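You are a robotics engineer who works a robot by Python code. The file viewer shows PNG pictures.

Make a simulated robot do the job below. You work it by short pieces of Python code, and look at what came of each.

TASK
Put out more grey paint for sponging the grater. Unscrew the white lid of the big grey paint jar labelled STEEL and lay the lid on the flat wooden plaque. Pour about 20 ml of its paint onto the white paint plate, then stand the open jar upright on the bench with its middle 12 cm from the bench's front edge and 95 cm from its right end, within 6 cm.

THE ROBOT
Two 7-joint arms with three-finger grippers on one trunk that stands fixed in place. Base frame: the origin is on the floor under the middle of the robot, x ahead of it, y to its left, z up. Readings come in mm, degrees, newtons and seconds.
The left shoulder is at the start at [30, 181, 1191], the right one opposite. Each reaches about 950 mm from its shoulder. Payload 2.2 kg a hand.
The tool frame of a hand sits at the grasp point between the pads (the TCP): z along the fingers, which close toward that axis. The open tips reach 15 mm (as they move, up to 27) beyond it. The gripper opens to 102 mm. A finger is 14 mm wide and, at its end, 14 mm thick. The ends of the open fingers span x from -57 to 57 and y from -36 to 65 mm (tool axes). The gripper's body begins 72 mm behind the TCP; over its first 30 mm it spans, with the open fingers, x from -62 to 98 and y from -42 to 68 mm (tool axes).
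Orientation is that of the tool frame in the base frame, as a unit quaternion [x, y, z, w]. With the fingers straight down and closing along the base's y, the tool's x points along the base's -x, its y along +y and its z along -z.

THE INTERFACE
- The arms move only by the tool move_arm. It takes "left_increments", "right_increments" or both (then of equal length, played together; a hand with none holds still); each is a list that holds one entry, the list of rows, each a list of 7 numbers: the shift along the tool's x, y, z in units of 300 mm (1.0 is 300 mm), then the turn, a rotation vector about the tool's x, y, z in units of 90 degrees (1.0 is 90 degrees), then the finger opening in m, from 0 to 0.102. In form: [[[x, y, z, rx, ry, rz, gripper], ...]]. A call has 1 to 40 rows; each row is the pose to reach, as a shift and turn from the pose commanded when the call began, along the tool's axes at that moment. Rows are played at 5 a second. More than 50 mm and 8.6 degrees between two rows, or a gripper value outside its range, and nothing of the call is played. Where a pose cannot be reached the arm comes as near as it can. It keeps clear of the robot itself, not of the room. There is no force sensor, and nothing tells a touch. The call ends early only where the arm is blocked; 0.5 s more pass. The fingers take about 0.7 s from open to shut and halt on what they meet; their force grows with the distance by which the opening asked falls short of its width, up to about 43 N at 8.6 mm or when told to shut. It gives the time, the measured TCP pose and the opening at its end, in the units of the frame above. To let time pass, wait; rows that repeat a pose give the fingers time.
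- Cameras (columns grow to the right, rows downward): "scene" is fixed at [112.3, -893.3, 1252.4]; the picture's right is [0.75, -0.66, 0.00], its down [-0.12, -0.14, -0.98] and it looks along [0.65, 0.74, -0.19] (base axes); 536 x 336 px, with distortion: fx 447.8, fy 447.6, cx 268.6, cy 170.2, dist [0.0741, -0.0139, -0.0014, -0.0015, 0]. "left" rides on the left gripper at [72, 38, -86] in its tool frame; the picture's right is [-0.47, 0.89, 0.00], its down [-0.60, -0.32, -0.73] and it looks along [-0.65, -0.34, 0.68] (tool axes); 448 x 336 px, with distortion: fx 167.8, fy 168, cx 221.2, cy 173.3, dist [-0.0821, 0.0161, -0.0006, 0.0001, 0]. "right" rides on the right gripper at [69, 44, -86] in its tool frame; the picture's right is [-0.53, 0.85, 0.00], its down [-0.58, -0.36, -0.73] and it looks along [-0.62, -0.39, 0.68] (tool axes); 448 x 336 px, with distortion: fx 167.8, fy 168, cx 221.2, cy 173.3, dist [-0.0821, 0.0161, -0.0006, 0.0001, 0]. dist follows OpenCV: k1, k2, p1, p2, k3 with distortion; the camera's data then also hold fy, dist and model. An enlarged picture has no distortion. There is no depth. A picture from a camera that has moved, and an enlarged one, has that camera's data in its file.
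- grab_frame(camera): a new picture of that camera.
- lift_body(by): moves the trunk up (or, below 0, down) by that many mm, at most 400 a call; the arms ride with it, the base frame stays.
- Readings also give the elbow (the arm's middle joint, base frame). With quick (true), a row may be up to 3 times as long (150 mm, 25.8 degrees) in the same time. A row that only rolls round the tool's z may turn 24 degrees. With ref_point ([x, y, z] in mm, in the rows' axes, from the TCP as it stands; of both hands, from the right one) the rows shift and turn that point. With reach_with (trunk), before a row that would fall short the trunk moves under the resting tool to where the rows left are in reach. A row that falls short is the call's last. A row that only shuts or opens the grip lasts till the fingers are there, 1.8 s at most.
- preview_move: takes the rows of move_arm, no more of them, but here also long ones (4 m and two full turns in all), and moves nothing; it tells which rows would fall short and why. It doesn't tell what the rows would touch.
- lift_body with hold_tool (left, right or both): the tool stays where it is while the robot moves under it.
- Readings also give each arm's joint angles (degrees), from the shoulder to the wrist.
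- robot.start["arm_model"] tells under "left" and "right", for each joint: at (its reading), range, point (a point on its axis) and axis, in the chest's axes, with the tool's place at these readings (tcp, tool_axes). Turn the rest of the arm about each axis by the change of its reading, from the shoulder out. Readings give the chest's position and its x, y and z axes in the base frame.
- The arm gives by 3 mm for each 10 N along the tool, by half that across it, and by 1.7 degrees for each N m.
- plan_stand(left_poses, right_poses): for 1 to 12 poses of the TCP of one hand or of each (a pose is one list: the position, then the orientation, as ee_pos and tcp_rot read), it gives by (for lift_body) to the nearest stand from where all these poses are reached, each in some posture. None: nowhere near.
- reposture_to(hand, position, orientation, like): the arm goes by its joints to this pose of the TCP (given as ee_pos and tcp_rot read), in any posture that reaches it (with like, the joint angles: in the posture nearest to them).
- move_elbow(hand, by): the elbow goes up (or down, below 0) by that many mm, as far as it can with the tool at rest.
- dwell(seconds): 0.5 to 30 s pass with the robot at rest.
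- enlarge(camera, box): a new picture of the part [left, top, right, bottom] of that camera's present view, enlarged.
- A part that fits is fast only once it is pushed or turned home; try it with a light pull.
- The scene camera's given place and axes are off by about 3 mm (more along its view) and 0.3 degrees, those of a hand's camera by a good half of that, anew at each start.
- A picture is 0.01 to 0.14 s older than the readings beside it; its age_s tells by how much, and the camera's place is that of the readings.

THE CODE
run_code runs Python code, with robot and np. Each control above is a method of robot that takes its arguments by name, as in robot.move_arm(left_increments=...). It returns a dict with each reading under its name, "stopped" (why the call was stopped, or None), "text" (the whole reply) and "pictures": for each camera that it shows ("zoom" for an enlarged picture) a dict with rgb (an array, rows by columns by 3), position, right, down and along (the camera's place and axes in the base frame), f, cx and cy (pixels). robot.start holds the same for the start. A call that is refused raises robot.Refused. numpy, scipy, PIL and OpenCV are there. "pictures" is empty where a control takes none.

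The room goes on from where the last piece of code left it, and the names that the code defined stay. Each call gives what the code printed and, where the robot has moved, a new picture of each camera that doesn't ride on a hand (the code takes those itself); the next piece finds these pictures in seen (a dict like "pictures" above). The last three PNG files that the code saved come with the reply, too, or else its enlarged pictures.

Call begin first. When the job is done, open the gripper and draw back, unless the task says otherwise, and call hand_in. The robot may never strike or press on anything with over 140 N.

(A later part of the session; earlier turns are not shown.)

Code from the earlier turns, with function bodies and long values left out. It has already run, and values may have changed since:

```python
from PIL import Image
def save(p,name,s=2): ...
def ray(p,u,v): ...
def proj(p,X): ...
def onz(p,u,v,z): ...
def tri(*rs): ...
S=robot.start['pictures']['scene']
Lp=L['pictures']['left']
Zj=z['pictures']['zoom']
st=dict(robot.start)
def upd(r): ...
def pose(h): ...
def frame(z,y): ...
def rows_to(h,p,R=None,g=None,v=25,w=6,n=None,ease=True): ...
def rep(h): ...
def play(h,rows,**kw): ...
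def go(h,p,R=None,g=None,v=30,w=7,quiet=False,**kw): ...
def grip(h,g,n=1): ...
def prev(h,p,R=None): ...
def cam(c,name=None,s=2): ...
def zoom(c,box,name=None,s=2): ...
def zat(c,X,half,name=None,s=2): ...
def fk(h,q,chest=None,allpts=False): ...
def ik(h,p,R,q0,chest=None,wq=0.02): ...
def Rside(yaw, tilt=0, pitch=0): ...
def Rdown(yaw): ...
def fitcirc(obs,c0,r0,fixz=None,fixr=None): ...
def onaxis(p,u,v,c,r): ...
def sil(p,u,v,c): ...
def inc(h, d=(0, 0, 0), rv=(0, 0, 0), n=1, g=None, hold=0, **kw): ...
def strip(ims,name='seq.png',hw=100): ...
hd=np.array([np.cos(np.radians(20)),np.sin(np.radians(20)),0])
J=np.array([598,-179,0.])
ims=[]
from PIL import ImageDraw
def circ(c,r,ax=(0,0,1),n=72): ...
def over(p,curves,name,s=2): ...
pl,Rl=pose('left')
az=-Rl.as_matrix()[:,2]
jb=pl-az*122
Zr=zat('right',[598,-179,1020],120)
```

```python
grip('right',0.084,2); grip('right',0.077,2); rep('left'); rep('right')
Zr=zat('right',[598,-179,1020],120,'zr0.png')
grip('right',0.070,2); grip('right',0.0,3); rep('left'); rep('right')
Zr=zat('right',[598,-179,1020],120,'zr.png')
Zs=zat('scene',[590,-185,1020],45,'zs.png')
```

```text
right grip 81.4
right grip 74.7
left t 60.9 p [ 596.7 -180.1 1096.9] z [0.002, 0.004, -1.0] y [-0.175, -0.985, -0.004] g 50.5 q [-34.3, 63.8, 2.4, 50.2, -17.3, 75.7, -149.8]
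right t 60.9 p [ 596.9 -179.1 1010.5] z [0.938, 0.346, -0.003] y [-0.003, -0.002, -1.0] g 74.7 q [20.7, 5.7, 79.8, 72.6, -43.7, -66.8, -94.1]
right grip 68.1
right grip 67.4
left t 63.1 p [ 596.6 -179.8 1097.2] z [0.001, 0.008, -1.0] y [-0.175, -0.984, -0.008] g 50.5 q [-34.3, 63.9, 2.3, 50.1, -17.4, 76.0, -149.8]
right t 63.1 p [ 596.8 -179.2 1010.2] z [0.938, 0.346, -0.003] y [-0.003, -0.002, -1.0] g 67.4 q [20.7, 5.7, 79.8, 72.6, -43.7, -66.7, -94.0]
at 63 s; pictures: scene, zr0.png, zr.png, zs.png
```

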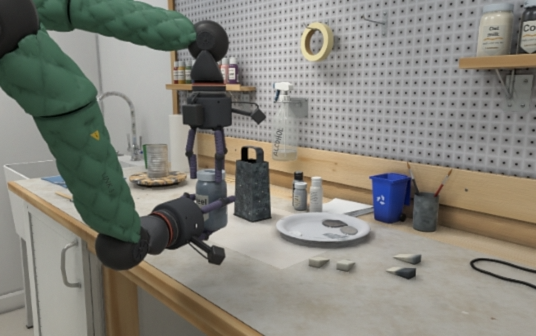

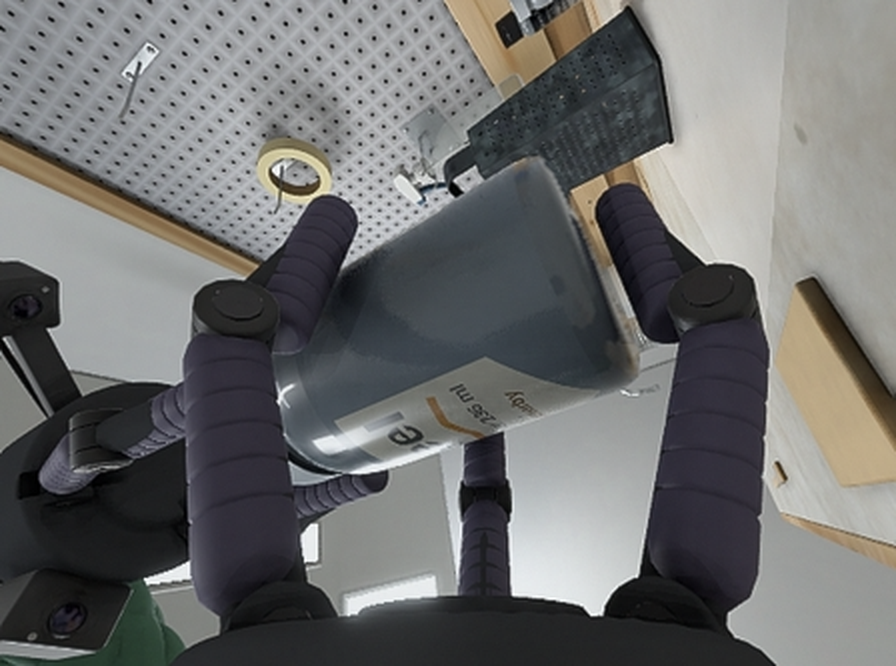

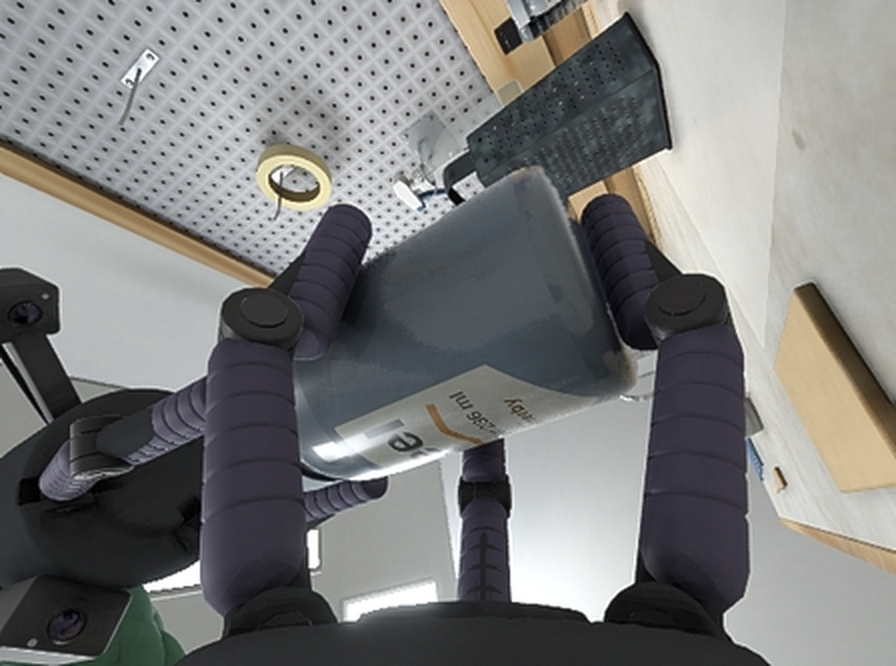

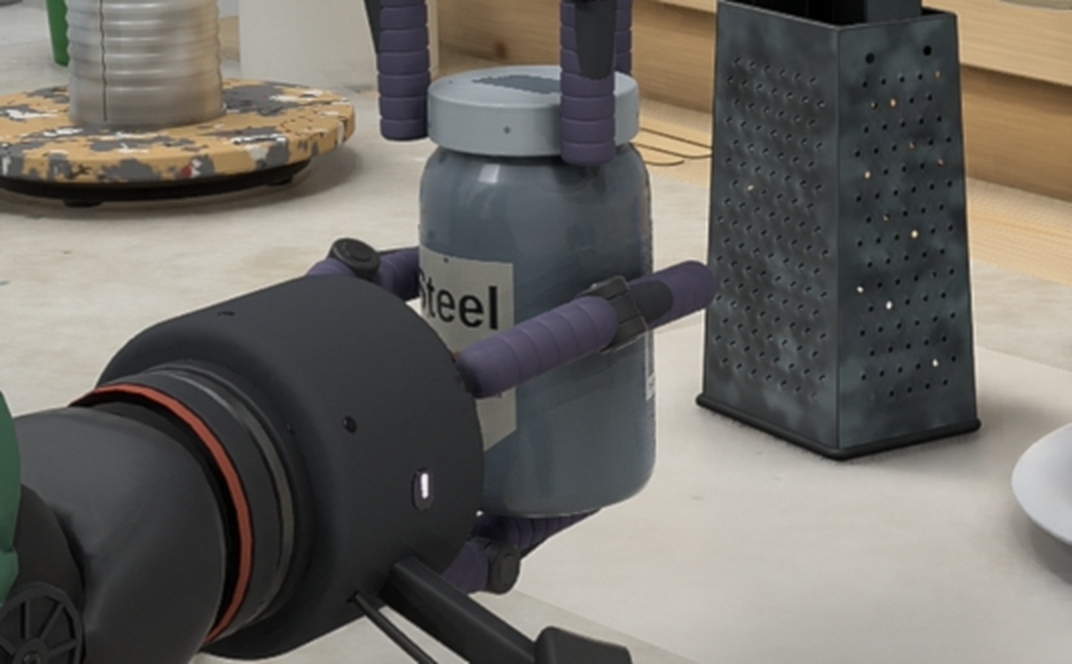

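```python
turned=0
def unscrew(a,step=6,pitch=3.0):
    global turned
    n=int(np.ceil(abs(a)/step))
    rows=[[0,0,-pitch*a/360*t/300,0,0,-a*t/90,0.0] for t in np.arange(1,n+1)/n]
    r=play('left',rows); turned+=a; print('turned',turned); rep('left'); rep('right'); return r
bx=[185,160,240,240]
ims=[zoom('scene',bx)['rgb']]
unscrew(15,3); ims.append(zoom('scene',bx)['rgb'])
unscrew(15,3); ims.append(zoom('scene',bx)['rgb'])
strip(ims,hw=120)
Zr=zat('right',[598,-179,1020],120,'zr.png')
```

```text
turned 15
left t 64.6 p [ 596.1 -179.6 1097. ] z [0.002, 0.002, -1.0] y [0.06, -0.998, -0.002] g 50.5 q [-34.3, 63.5, 2.8, 50.0, -17.3, 75.8, -136.3]
right t 64.6 p [ 596.7 -179.  1009.9] z [0.928, 0.371, -0.015] y [-0.013, -0.007, -1.0] g 66.8 q [21.3, 5.8, 79.0, 72.7, -46.2, -65.8, -92.8]
turned 30
left t 66.1 p [ 596.2 -180.1 1096.9] z [0.003, 0.007, -1.0] y [0.337, -0.941, -0.005] g 50.5 q [-34.3, 63.4, 3.3, 49.7, -17.4, 75.8, -120.0]
right t 66.1 p [ 596.7 -179.7 1008.5] z [0.939, 0.344, -0.01] y [-0.009, -0.004, -1.0] g 66.8 q [20.8, 5.6, 79.6, 72.8, -44.0, -66.2, -93.9]
at 66 s; pictures: scene, seq.png, zr.png
```

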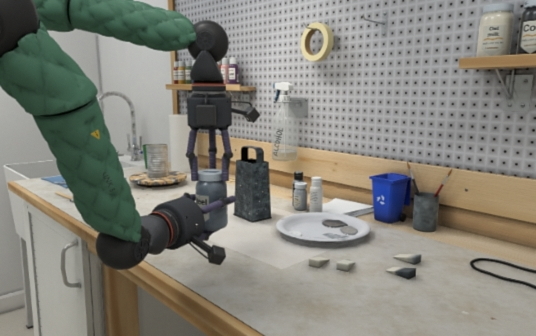

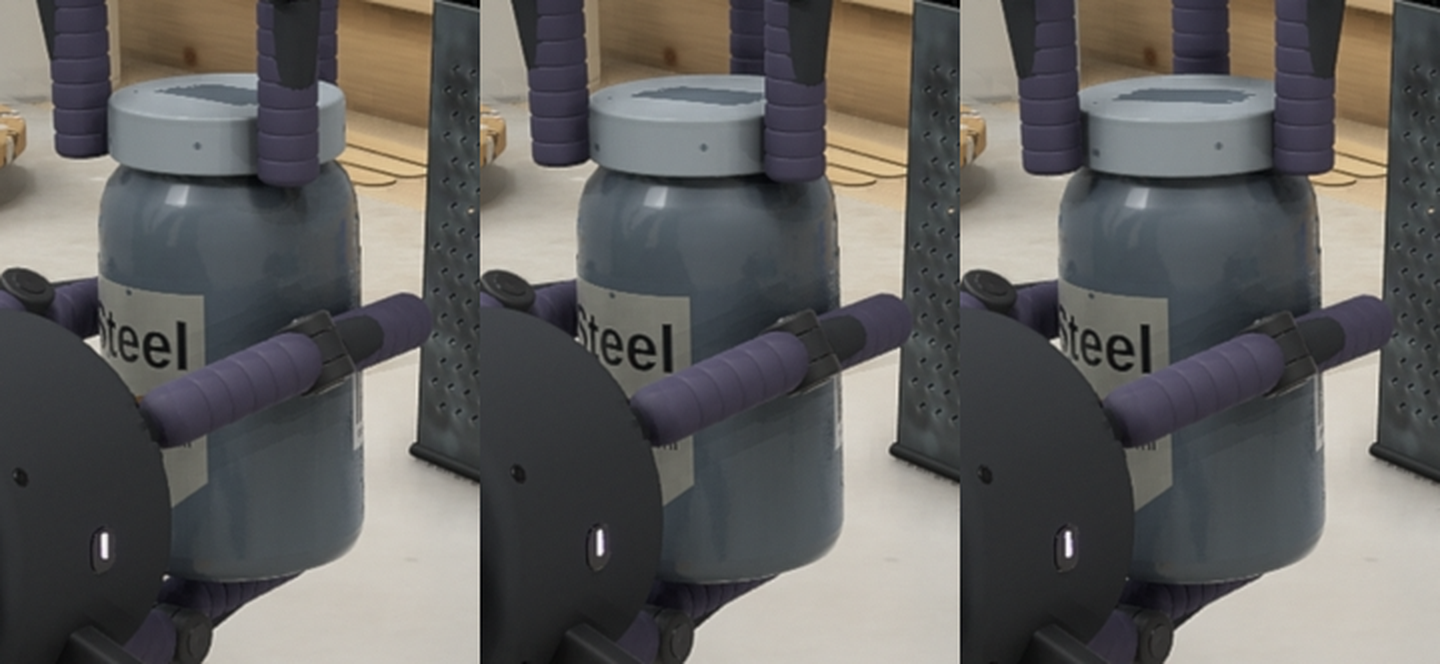

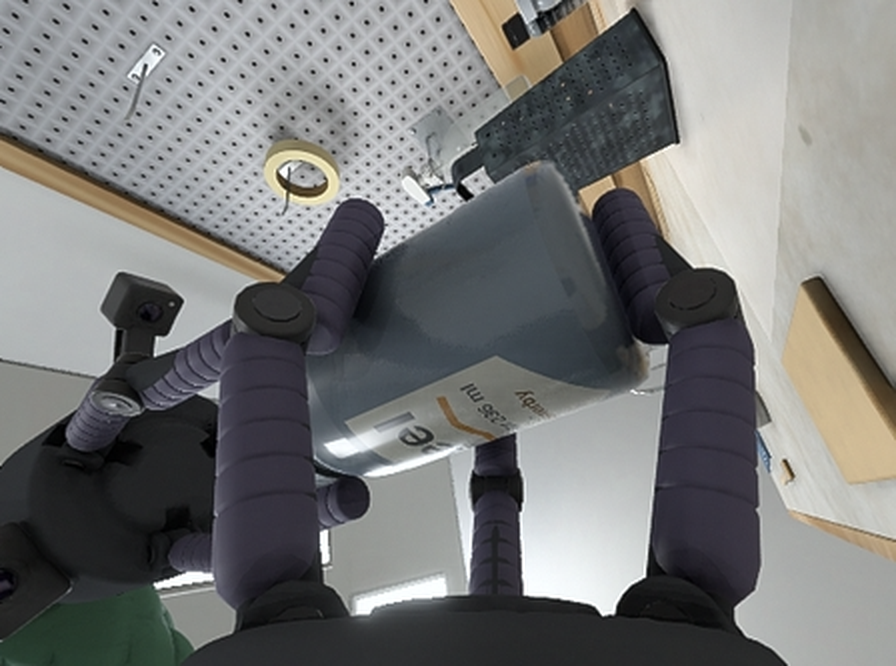

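```python
ims=[]
for a in (90,90,100):
    unscrew(a,8,pitch=4.0); ims.append(zoom('scene',bx)['rgb'])
strip(ims,hw=120)
Zr=zat('right',[598,-179,1020],120,'zr.png')
```

```text
turned 120
left t 69.0 p [ 598.7 -178.8 1098.9] z [0.005, 0.004, -1.0] y [0.941, 0.339, 0.006] g 50.5 q [-34.4, 62.2, 5.9, 47.9, -17.4, 76.1, -29.9]
right t 69.0 p [ 597.1 -179.3 1008.8] z [0.937, 0.349, -0.007] y [-0.007, -0.002, -1.0] g 66.8 q [20.7, 5.7, 79.6, 72.6, -43.9, -66.4, -93.9]
turned 210
left t 71.9 p [ 597.4 -179.2 1098.7] z [0.006, 0.001, -1.0] y [-0.341, 0.94, -0.001] g 50.5 q [-34.3, 60.8, 8.7, 46.1, -17.2, 76.2, 59.9]
right t 71.9 p [ 596.9 -179.7 1010.1] z [0.937, 0.348, -0.011] y [-0.009, -0.006, -1.0] g 66.8 q [20.6, 5.6, 79.6, 72.7, -43.8, -66.1, -94.0]
turned 310
left t 74.9 p [ 597.5 -179.  1100.9] z [-0.001, 0.005, -1.0] y [-0.868, -0.496, -0.001] g 50.5 q [-34.3, 60.2, 11.3, 42.9, -17.0, 77.8, 159.4]
right t 74.9 p [ 596.5 -179.9 1009.6] z [0.938, 0.347, -0.005] y [-0.003, -0.005, -1.0] g 66.8 q [20.8, 5.8, 79.8, 72.5, -43.8, -66.7, -94.1]
at 75 s; pictures: scene, seq.png, zr.png
```

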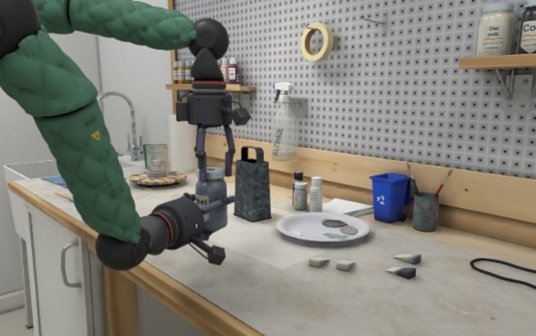

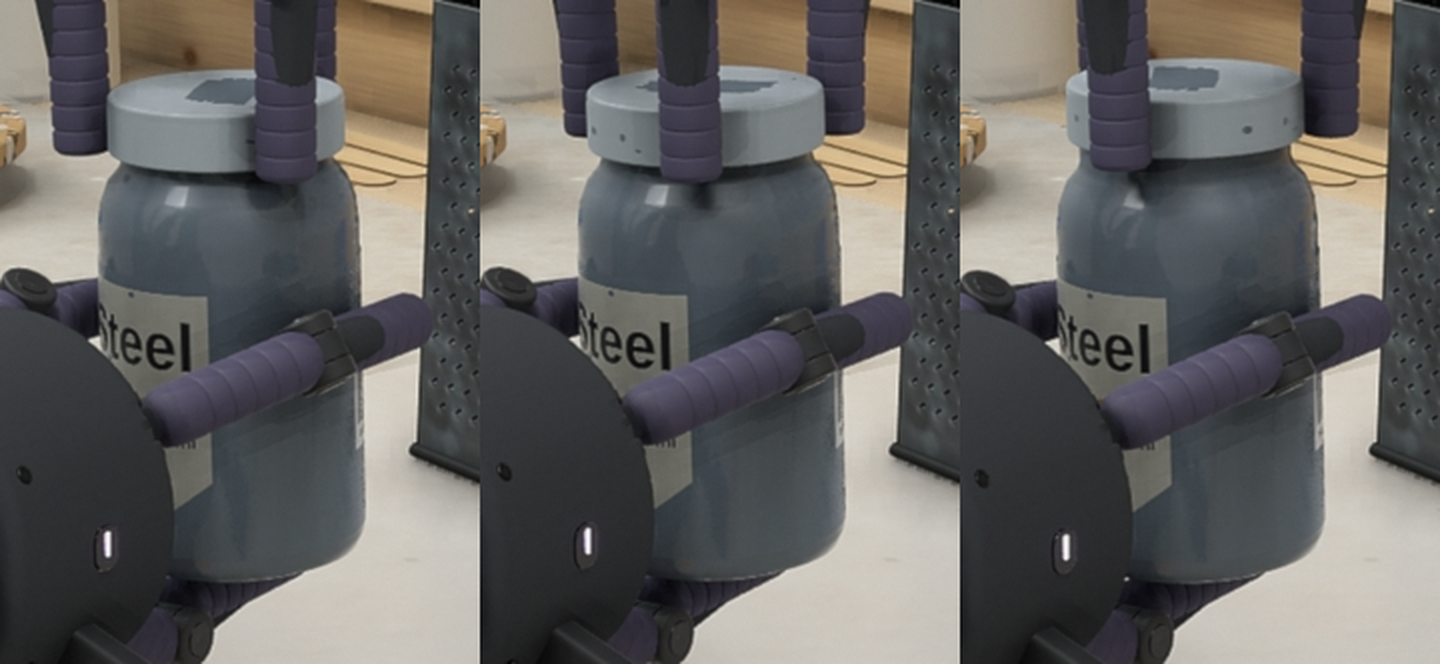

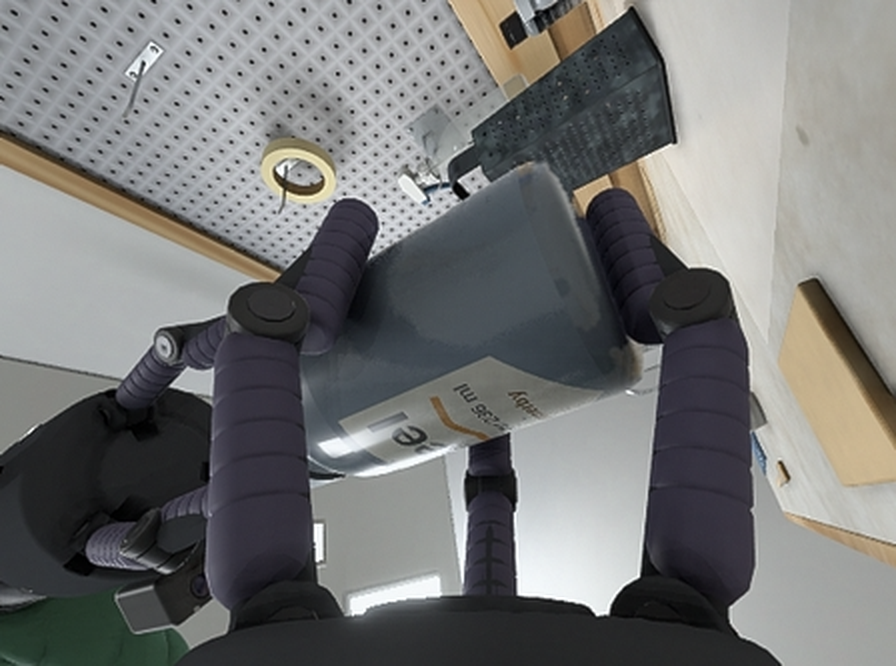

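```python
ims=[zoom('scene',bx)['rgb']]
inc('left',[0,0,4],n=3,hold=1); rep('left'); rep('right'); ims.append(zoom('scene',bx)['rgb'])
strip(ims,hw=120)
```

```text
left t 75.9 p [ 597.7 -178.1 1104.6] z [-0.001, 0.003, -1.0] y [-0.87, -0.494, -0.001] g 50.5 q [-34.4, 60.1, 11.1, 42.7, -17.0, 78.2, 159.3]
right t 75.9 p [ 596.1 -179.1 1009.4] z [0.938, 0.346, -0.002] y [-0.0, -0.003, -1.0] g 66.8 q [20.8, 5.9, 79.8, 72.4, -43.9, -66.8, -94.2]
at 76 s; pictures: scene, seq.png
```

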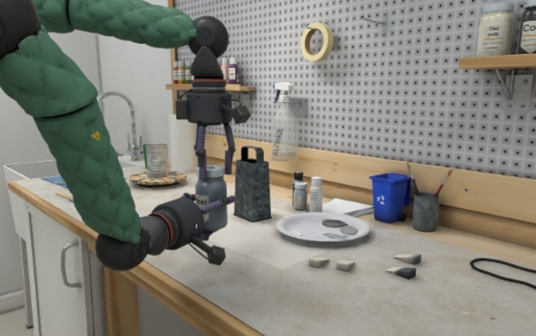

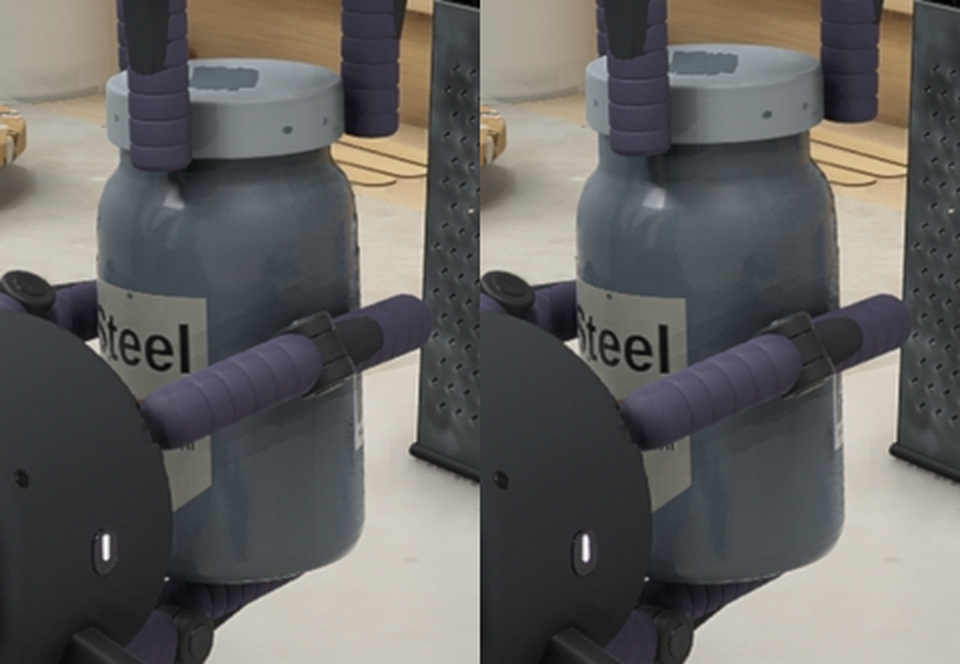

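```python
inc('left',[0,0,10],n=4); ims=[zoom('scene',[185,145,240,235])['rgb']]
inc('left',[0,0,25],n=5); rep('left'); rep('right'); ims.append(zoom('scene',[185,145,240,235])['rgb'])
strip(ims,hw=120)
Zl=zat('left',[597,-179,1085],70,'zl.png')
```

```text
left t 78.5 p [ 599.6 -178.5 1140.8] z [-0.001, 0.003, -1.0] y [-0.87, -0.494, -0.001] g 50.5 q [-35.2, 60.5, 8.6, 40.4, -16.6, 82.8, 158.7]
right t 78.5 p [ 596.  -179.1 1009.5] z [0.938, 0.346, -0.002] y [-0.0, -0.003, -1.0] g 66.8 q [20.8, 5.9, 79.8, 72.4, -43.9, -66.9, -94.2]
at 78 s; pictures: scene, seq.png, zl.png
```

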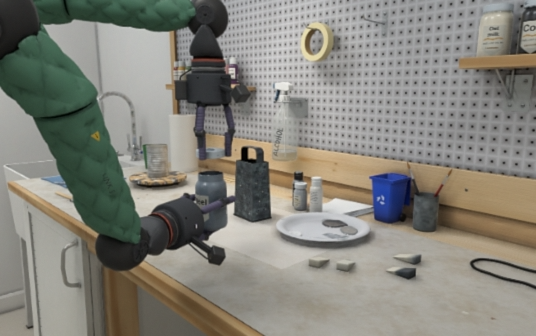

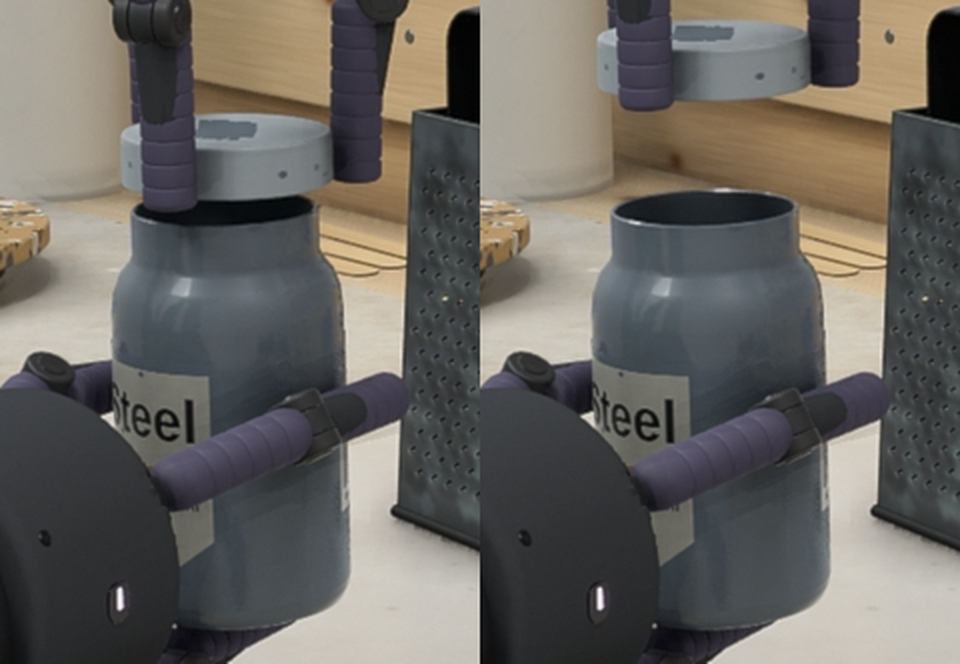

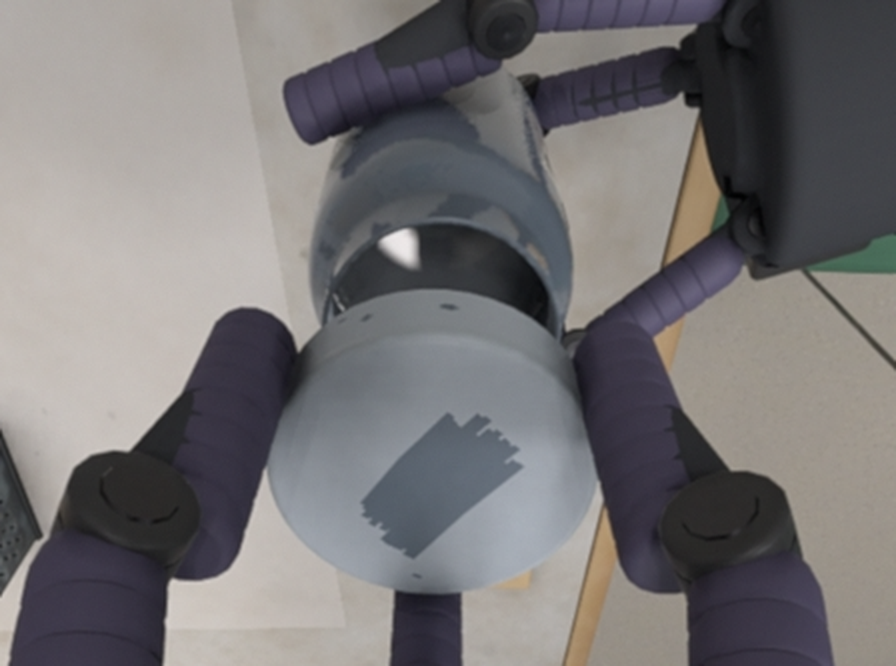

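```python
go('left',[580,15,1150],Rdown(30),v=25,w=7)
go('left',[577,20,985],Rdown(30),v=25); rep('right')
Ll=cam('left','l.png')
Zs=zat('scene',[577,20,935],35,'zs.png')
```

```text
left t 82.8 p [ 577.5   15.1 1148.5] z [0.001, -0.002, -1.0] y [-0.507, 0.862, -0.002] g 50.5 q [-21.9, 31.8, 17.0, 70.3, -19.7, 69.5, 60.7]
left t 85.2 p [576.3  21.2 985.1] z [0.001, -0.002, -1.0] y [-0.502, 0.865, -0.002] g 50.5 q [-16.2, 38.4, 25.6, 73.0, -24.9, 51.3, 63.4]
right t 85.2 p [ 596.  -178.9 1009.5] z [0.938, 0.346, -0.002] y [-0.0, -0.003, -1.0] g 66.8 q [20.9, 5.9, 79.8, 72.4, -44.0, -66.9, -94.1]
at 85 s; pictures: scene, l.png, zs.png
```

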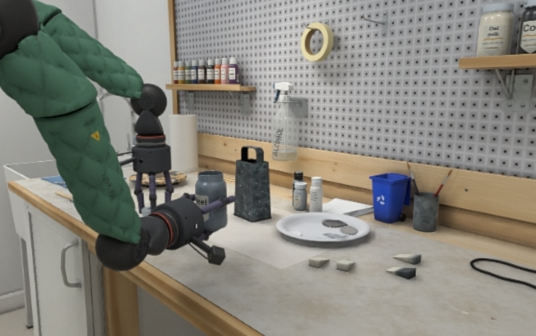

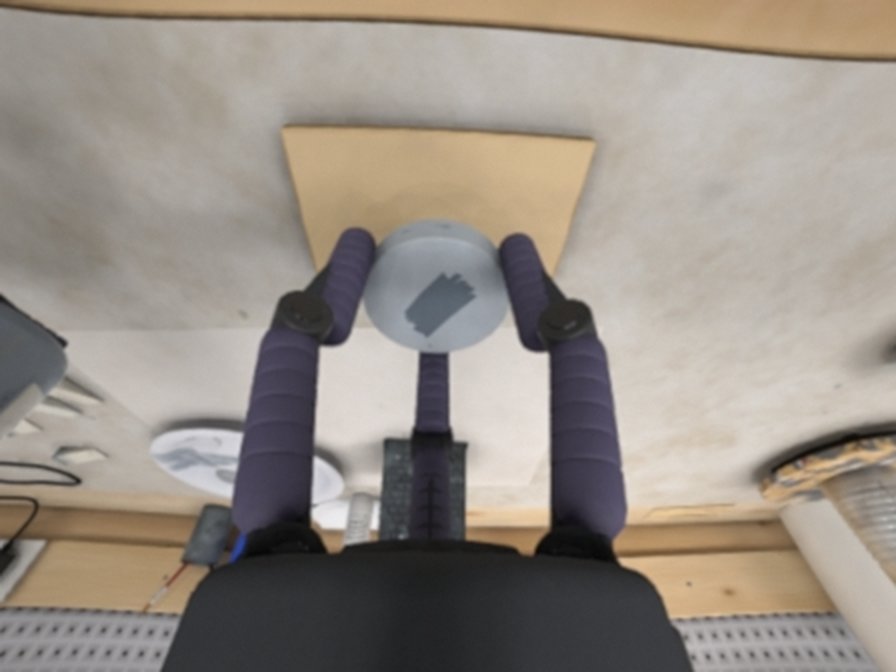

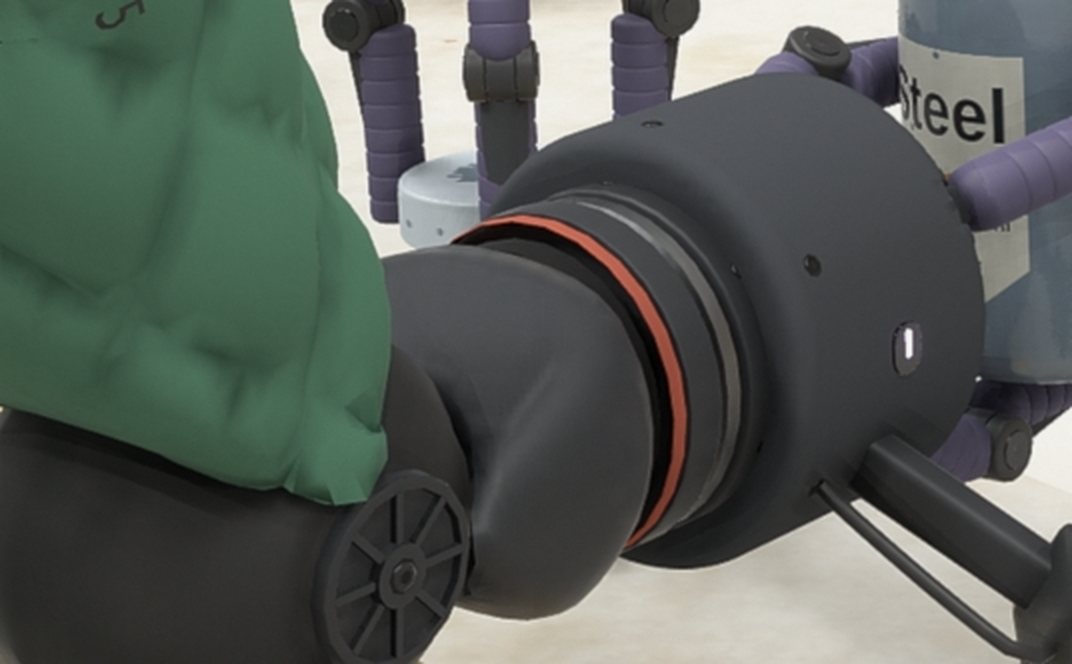

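```python
print(tri(ray(S,308/2,497/2),ray(Lp,297/2,197/2),ray(Ll,283/2,127/2)))
print(tri(ray(S,251/2,466/2),ray(Lp,410/2,124/2),ray(Ll,596/2,141/2)))
print(tri(ray(Zj,328/2,359/2),ray(Lp,350/2,259/2)), tri(ray(Zj,328/2,388/2),ray(Lp,350/2,259/2)))
go('left',[577,20,941],Rdown(30),v=10)
Zr=zat('right',[577,20,920],45,'zr.png')
```

```text
(array([533.8, -49.1, 908.7]), [0.3, 2.0, 2.1])
(array([533.2,  87.5, 908.7]), [0.8, 1.8, 1.7])
(array([621.8, -47.5, 908.1]), [1.0, 1.0]) (array([622.1, -49.6, 902.3]), [1.0, 1.0])
left t 86.9 p [578.3  20.  941.5] z [-0.004, -0.001, -1.0] y [-0.493, 0.87, 0.001] g 50.5 q [-14.9, 42.0, 27.2, 71.5, -26.5, 47.7, 63.9]
at 87 s; pictures: scene, zr.png
```

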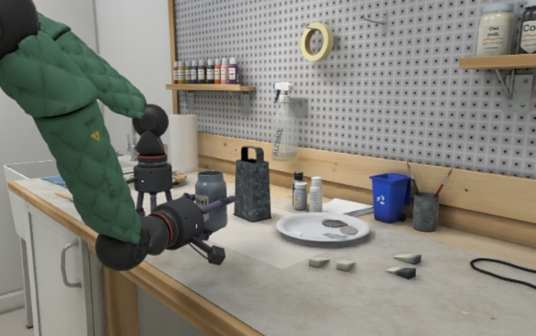

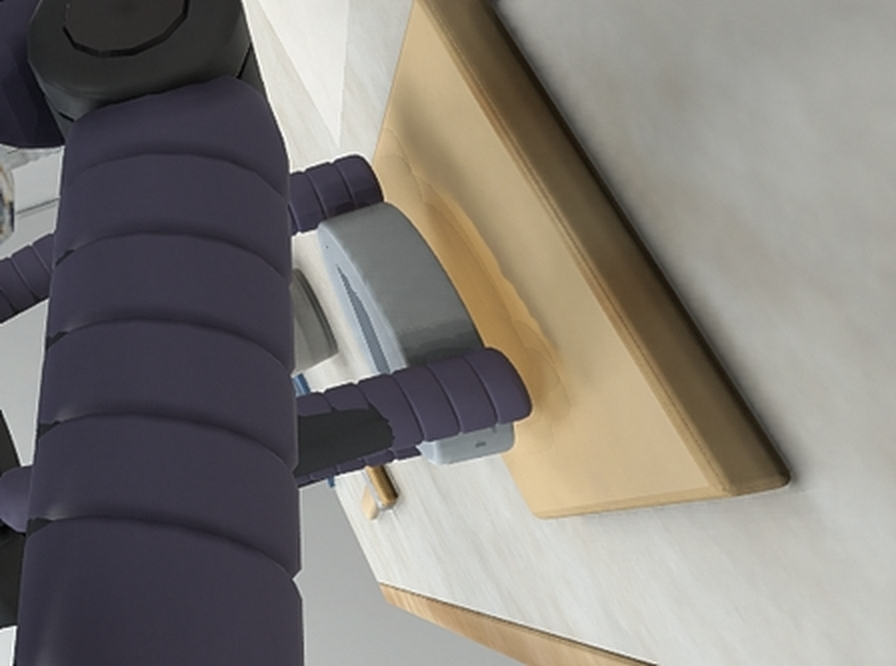

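```python
go('left',[577,20,932.8],Rdown(30),v=4)
Zr=zat('right',[577,20,920],45,'zr0.png')
grip('left',0.058,2); grip('left',0.075,2)
go('left',[577,20,1000],Rdown(30),v=15)
Zr=zat('right',[577,20,920],45,'zr.png')
Ll=cam('left','l.png')
```

```text
left t 88.0 p [575.3  19.  935.6] z [0.005, 0.003, -1.0] y [-0.502, 0.865, 0.0] g 50.5 q [-14.8, 42.4, 27.7, 71.5, -27.4, 46.8, 65.1]
left grip 56.4
left grip 72.8
left t 91.9 p [ 578.3   21.5 1000.2] z [0.001, 0.002, -1.0] y [-0.499, 0.867, 0.001] g 72.8 q [-16.7, 37.6, 25.2, 72.6, -24.4, 53.1, 63.0]
at 92 s; pictures: scene, zr0.png, zr.png, l.png
```

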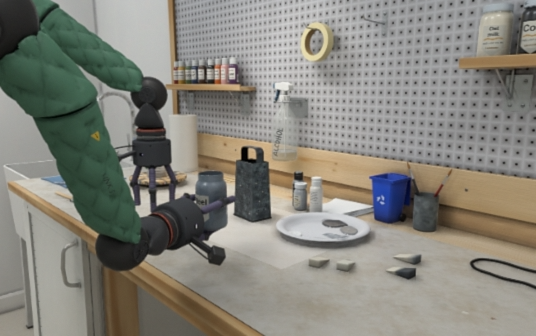

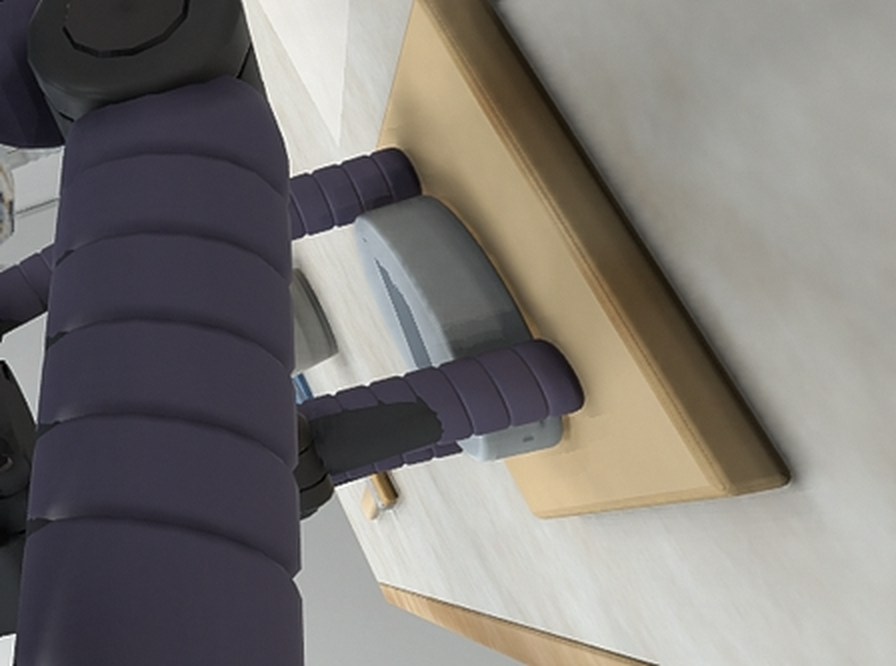

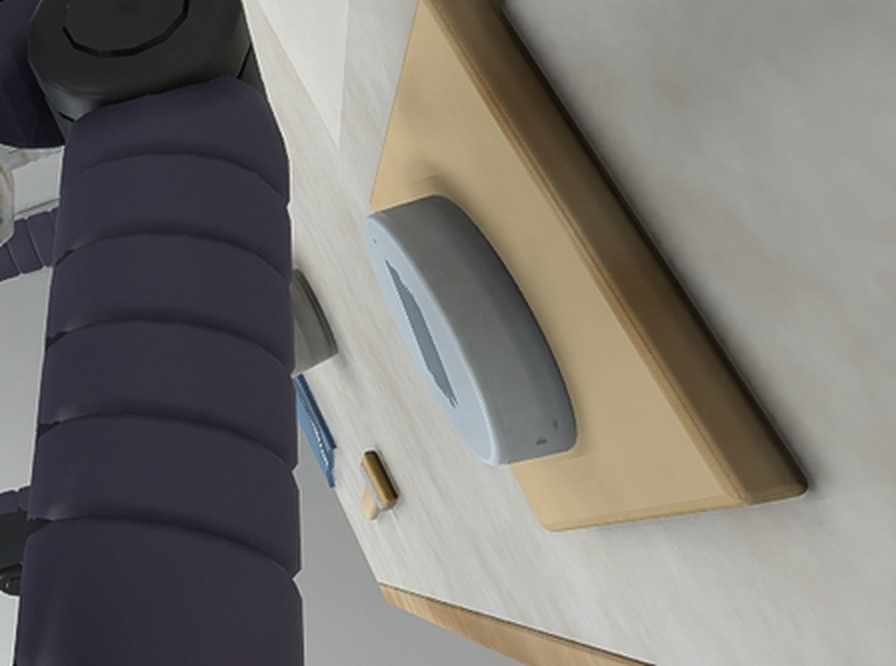

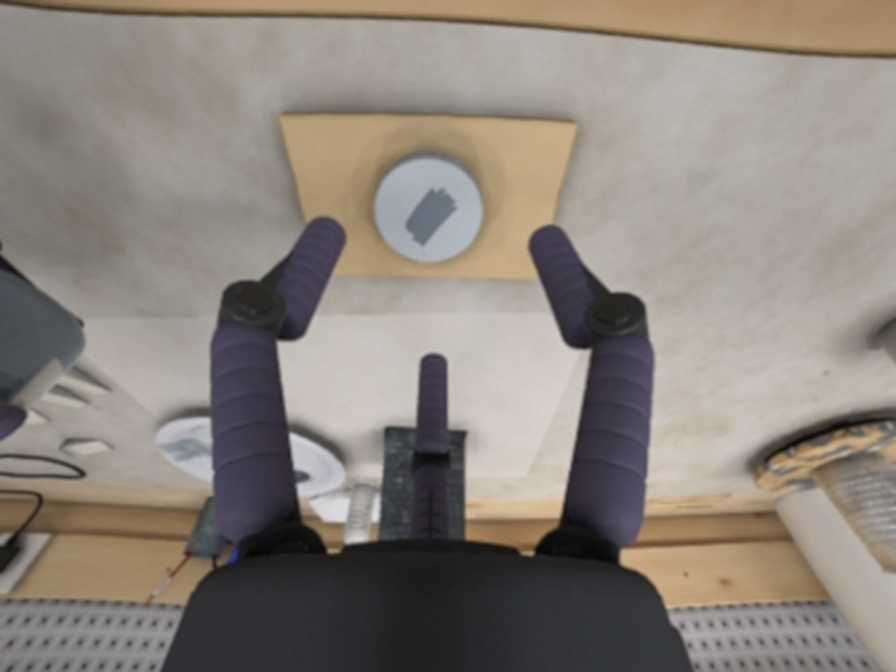

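```python
go('left',[590,10,1160],Rdown(30),v=30,g=0.1)
go('left',[635,-179,1145],Rdown(30),v=25); rep('right')
A1=zat('left',[597,-179,1075],38,'a1.png')
Zs=zat('scene',[597,-179,1040],35,'zs.png')
```

```text
left t 94.2 p [ 591.2   10.4 1161.5] z [-0.007, -0.006, -1.0] y [-0.5, 0.866, -0.002] g 98.2 q [-22.1, 34.5, 15.7, 65.5, -19.0, 73.1, 59.2]
left t 97.9 p [ 634.5 -180.3 1144.4] z [0.002, -0.001, -1.0] y [-0.5, 0.866, -0.002] g 98.2 q [-33.7, 77.4, -3.2, 23.3, -16.7, 93.5, 64.3]
right t 97.9 p [ 596.  -179.3 1009.4] z [0.938, 0.346, -0.002] y [-0.0, -0.003, -1.0] g 66.8 q [20.8, 5.9, 79.8, 72.4, -43.9, -66.9, -94.2]
at 98 s; pictures: scene, a1.png, zs.png
```

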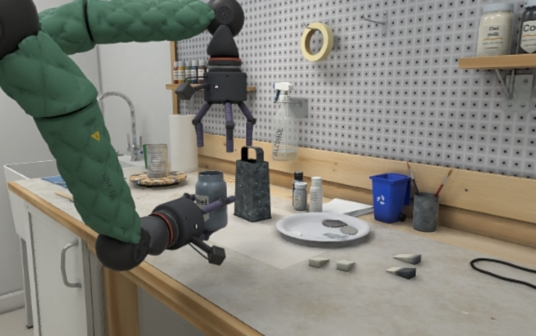

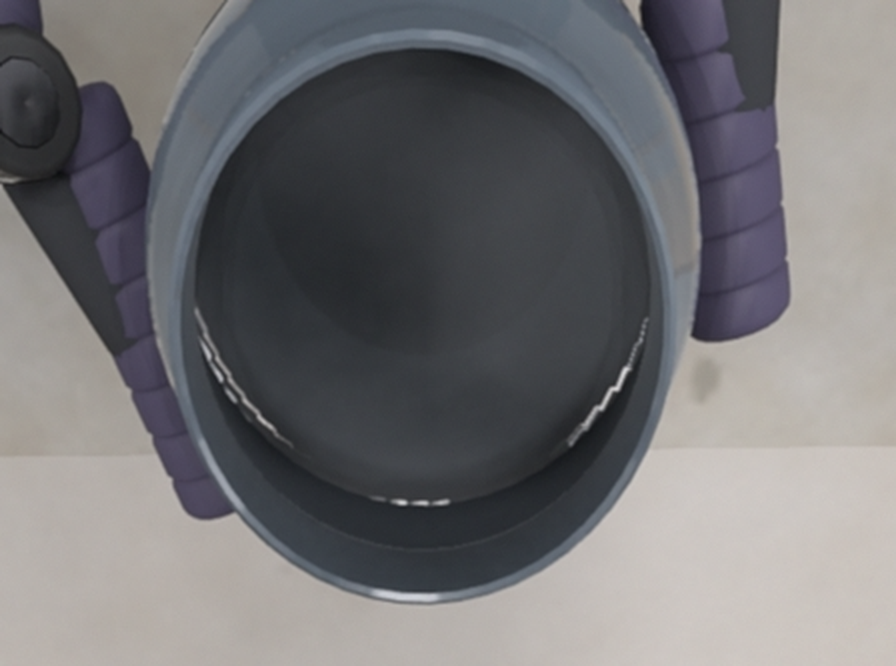

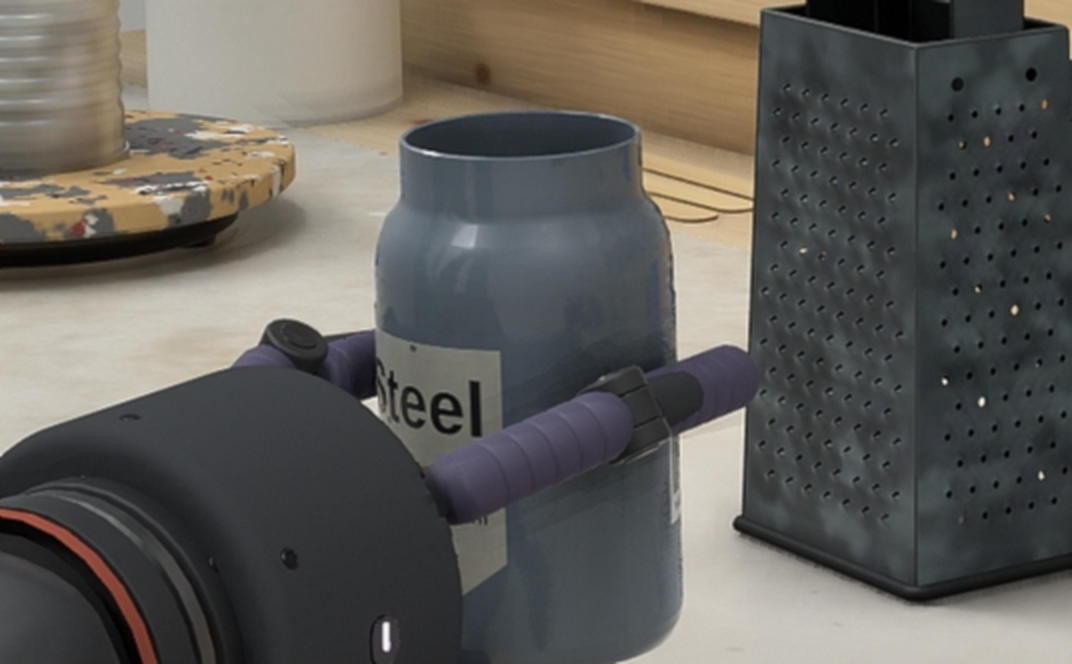

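```python
def boost(p,gam=0.6):
    q=dict(p); q['rgb']=(255*(p['rgb']/255.)**gam).astype(np.uint8); return q
save(boost(A1),'a1.png')
go('left',[585,-179,1145],Rdown(30),v=25)
A2=zat('left',[597,-179,1078],34); save(boost(A2),'a2.png')
go('left',[530,-110,1160],Rdown(-20),v=25)
A3=zat('left',[597,-179,1078],28); save(boost(A3),'a3.png')
```

```text
left t 99.9 p [ 585.8 -179.5 1145.4] z [0.002, -0.001, -1.0] y [-0.5, 0.866, -0.002] g 98.2 q [-36.0, 56.6, 11.0, 43.7, -16.4, 80.9, 70.3]
left t 102.4 p [ 530.5 -109.1 1158.6] z [-0.003, 0.005, -1.0] y [0.339, 0.941, 0.003] g 98.2 q [-34.5, 36.0, 18.7, 65.9, -17.5, 72.1, 22.0]
at 102 s; pictures: scene, a1.png, a2.png, a3.png
```

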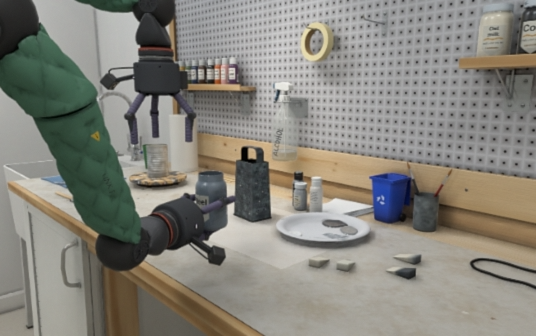

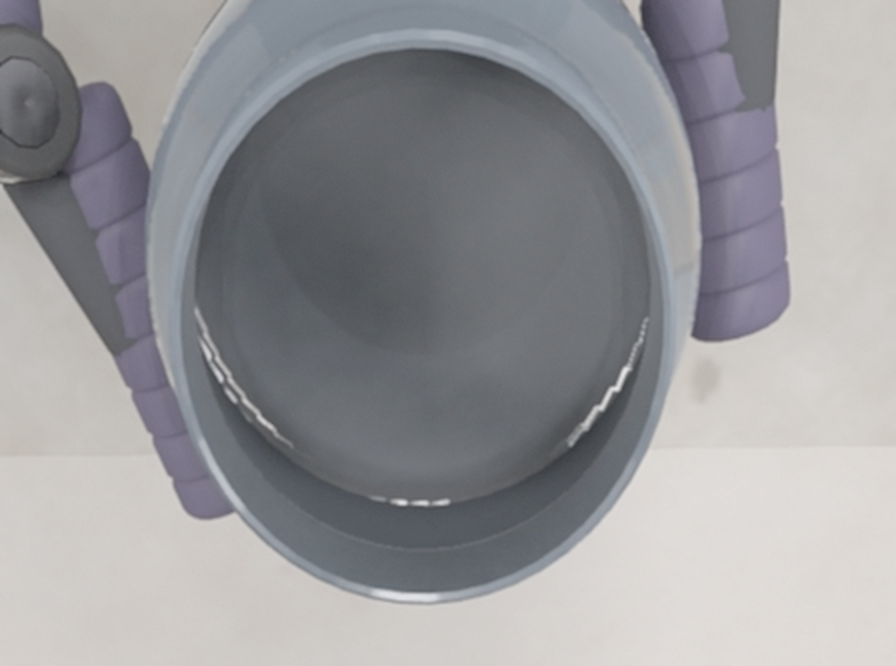

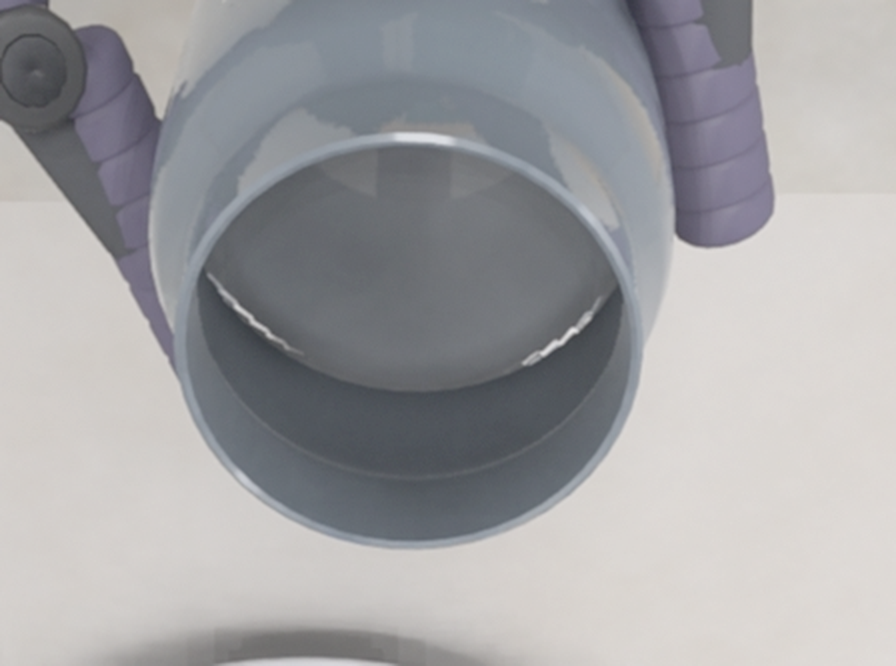

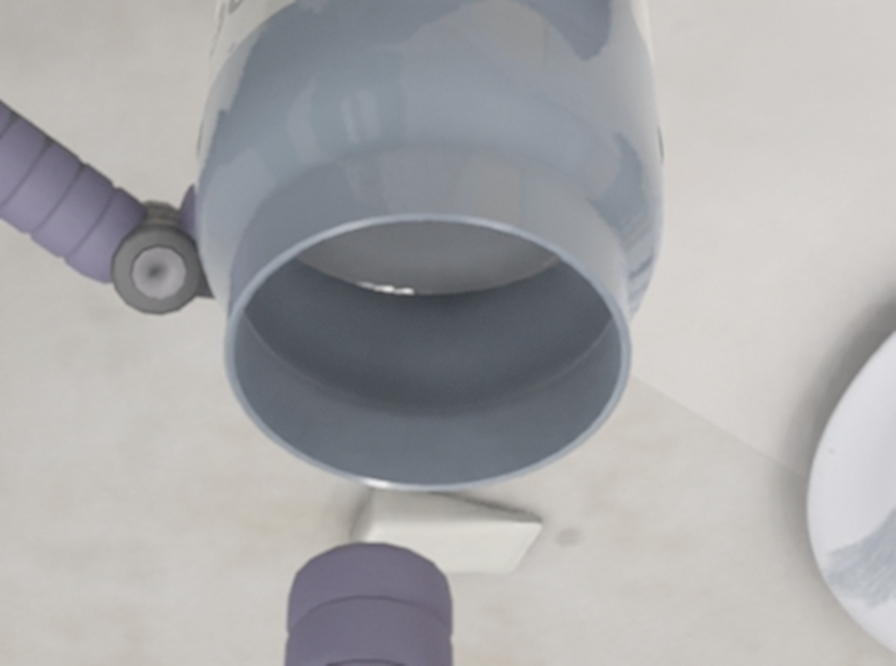

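```python
rim1=(A1,[(425,604),(182,320),(669,320),(425,30),(240,526),(610,519)],2)
rim2=(A2,[(412,549),(174,350),(643,350),(408,132),(240,487),(578,490)],2)
rim3=(A3,[(427,490),(224,350),(632,352),(427,213),(283,450),(572,451)],2)
rimS=(Zs,[(400,141),(641,128),(520,110),(520,161)],2)
for o in (rim1,rim2,rim3): print(fitcirc([o],[597,-179,1083],25))
print('all',fitcirc([rim1,rim2,rim3],[597,-179,1083],25))
print('allS',fitcirc([rim1,rim2,rim3,rimS],[597,-179,1083],25))
lv1=(A1,[(420,506),(290,458),(565,454),(215,378),(630,380)],2)
lv2=(A2,[(420,391),(300,360),(530,368),(210,282),(605,305)],2)
lv3=(A3,[(425,295),(300,260),(555,263),(360,287),(490,287)],2)
print('level',fitcirc([lv1,lv2,lv3],[597,-179,1050],29))
for i,(rim,lv) in enumerate([(rim1,lv1),(rim2,lv2),(rim3,lv3)]):
    x,_=fitcirc([rim],[597,-179,1083],25,fixr=24.8)
    out=[]
    for r_ in (28.5,29.5):
        zs=[]
        for u,v in lv[1]:
            o,d=ray(lv[0],u/2,v/2); a=d[:2]@d[:2]; e=o[:2]-x[:2]; b=e@d[:2]; t=(-b+np.sqrt(b*b-a*(e@e-r_*r_)))/a; zs.append(x[2]-(o+t*d)[2])
        out.append(np.round(zs,1))
    print(x,out)
for uv in [(400,150),(400,190),(396,205),(385,218),(378,240),(375,270),(375,320),(642,140),(643,185),(655,200),(668,225),(674,260),(676,320)]: print(uv,sil(Zs,uv[0]/2,uv[1]/2,[595.5,-178.5]))
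```

```text
(array([ 552.1, -184.3, 1228.8,    0.2]), array([-0., -0., -0.,  0.,  0.,  0.]))
(array([ 521.3, -184.4, 1202.5,    4.9]), array([-0., -0., -0.,  0.,  0.,  0.]))
(array([ 546.6, -129.3, 1148. ,   14.9]), array([-0.1, -0. , -0. ,  0. ,  0. ,  0.1]))
all (array([ 596.3, -182.8, 1081.2,   25.1]), array([-0.4, -1.8, -0. ,  0.7, -0.1,  0.8,  0.7,  0.9, -0.9, -0.5,  1.3,
        0.2, -0.5,  0.4, -0.4,  0.5, -0.1, -0.5]))
allS (array([ 595.2, -182.3, 1082.9,   24.9]), array([-0. , -1.5, -0.7,  0. ,  0.5,  0.6,  0.6,  1.2, -1.6, -0.6,  1.5,
       -0.2, -1.1, -0.1,  0.1,  0.9, -0.9, -0.7,  2.1, -0.3,  1.6, -0.7]))
level (array([ 596.4, -182.4, 1039.1,   30.6]), array([-0.4, -0.9, -0.1, -0.5,  0.1,  0.7,  0.8,  0.6,  1.2, -0.4, -0.1,
       -0.3, -0.6,  0.1, -0.4]))
[ 595.8 -182.  1082.3   25. ] [array([37.2, 37.4, 36.7, 34.5, 35.1]), array([39.7, 40.4, 39.7, 38.3, 38.8])]
[ 595.6 -183.7 1083.8   25. ] [array([38.8, 39.4, 37.4, 37.9, 36.9]), array([40.4, 41.1, 39.1, 40.5, 39.4])]
[ 594.4 -181.2 1082.9   25. ] [array([39.6, 40.1, 39.5, 39.5, 39.8]), array([40.6, 41.3, 40.7, 40.6, 40.8])]
(400, 150) (25.4, 1081.0)
(400, 190) (25.6, 1072.7)
(396, 205) (26.5, 1069.6)
(385, 218) (28.8, 1067.0)
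(378, 240) (30.4, 1062.4)
(375, 270) (31.2, 1056.1)
(375, 320) (31.5, 1045.6)
(642, 140) (23.9, 1081.8)
(643, 185) (23.9, 1072.4)
(655, 200) (26.3, 1069.2)
(668, 225) (28.9, 1063.9)
(674, 260) (30.0, 1056.4)
(676, 320) (30.2, 1043.7)
at 102 s; pictures: none, as the robot has not moved
```

```python
dep=np.arange(0.25,106,0.5)
rin=np.interp(dep,[0,12,14,17,21,26,101,106],[23.6,23.6,25,27.3,28.8,29.4,29.4,25])
def vol_level(d): return float((np.pi*rin**2*0.5)[dep>d].sum()/1000)
def vol_tilt(t,head=0):
    t=np.radians(t)
    # x toward the lip; liquid where height below the lip + head
    x0=23.6-(dep*np.cos(t)+head)/np.sin(t); s=np.clip(x0/rin,-1,1)
    return float((rin**2*(np.arccos(s)-s*np.sqrt(1-s*s))*0.5).sum()/1000)
V0=vol_level(40.5); print('V0',V0,'total',vol_level(0))
for t in range(52,84,2): print(t,round(V0-vol_tilt(t),1),round(V0-vol_tilt(t,2),1),round(V0-vol_tilt(t,4),1))
go('left',[660,-60,1190],Rdown(0),v=25)
P1=zat('left',[895,-207,910],55,'p1.png')
Ll=cam('left','l.png')
```

```text
V0 175.93222337953176 total 269.65512546342586
52 -23.0 -30.6 -37.9
54 -16.9 -24.9 -32.6
56 -10.2 -18.6 -26.8
58 -2.7 -11.7 -20.3
60 5.6 -3.9 -13.1
62 15.1 4.9 -4.9
64 25.8 15.0 4.4
66 37.3 26.1 15.0
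68 49.4 37.9 26.5
70 61.5 50.1 38.5
72 73.6 62.3 50.7
74 85.6 74.4 62.9
76 97.2 86.3 74.9
78 108.5 97.9 86.8
80 119.4 109.1 98.3
82 129.8 119.9 109.5
left t 104.8 p [ 660.3  -60.8 1191.8] z [0.0, 0.0, -1.0] y [0.0, 1.0, 0.0] g 98.2 q [-26.0, 60.3, 2.7, 34.9, -18.0, 90.9, 27.1]
at 105 s; pictures: scene, p1.png, l.png
```

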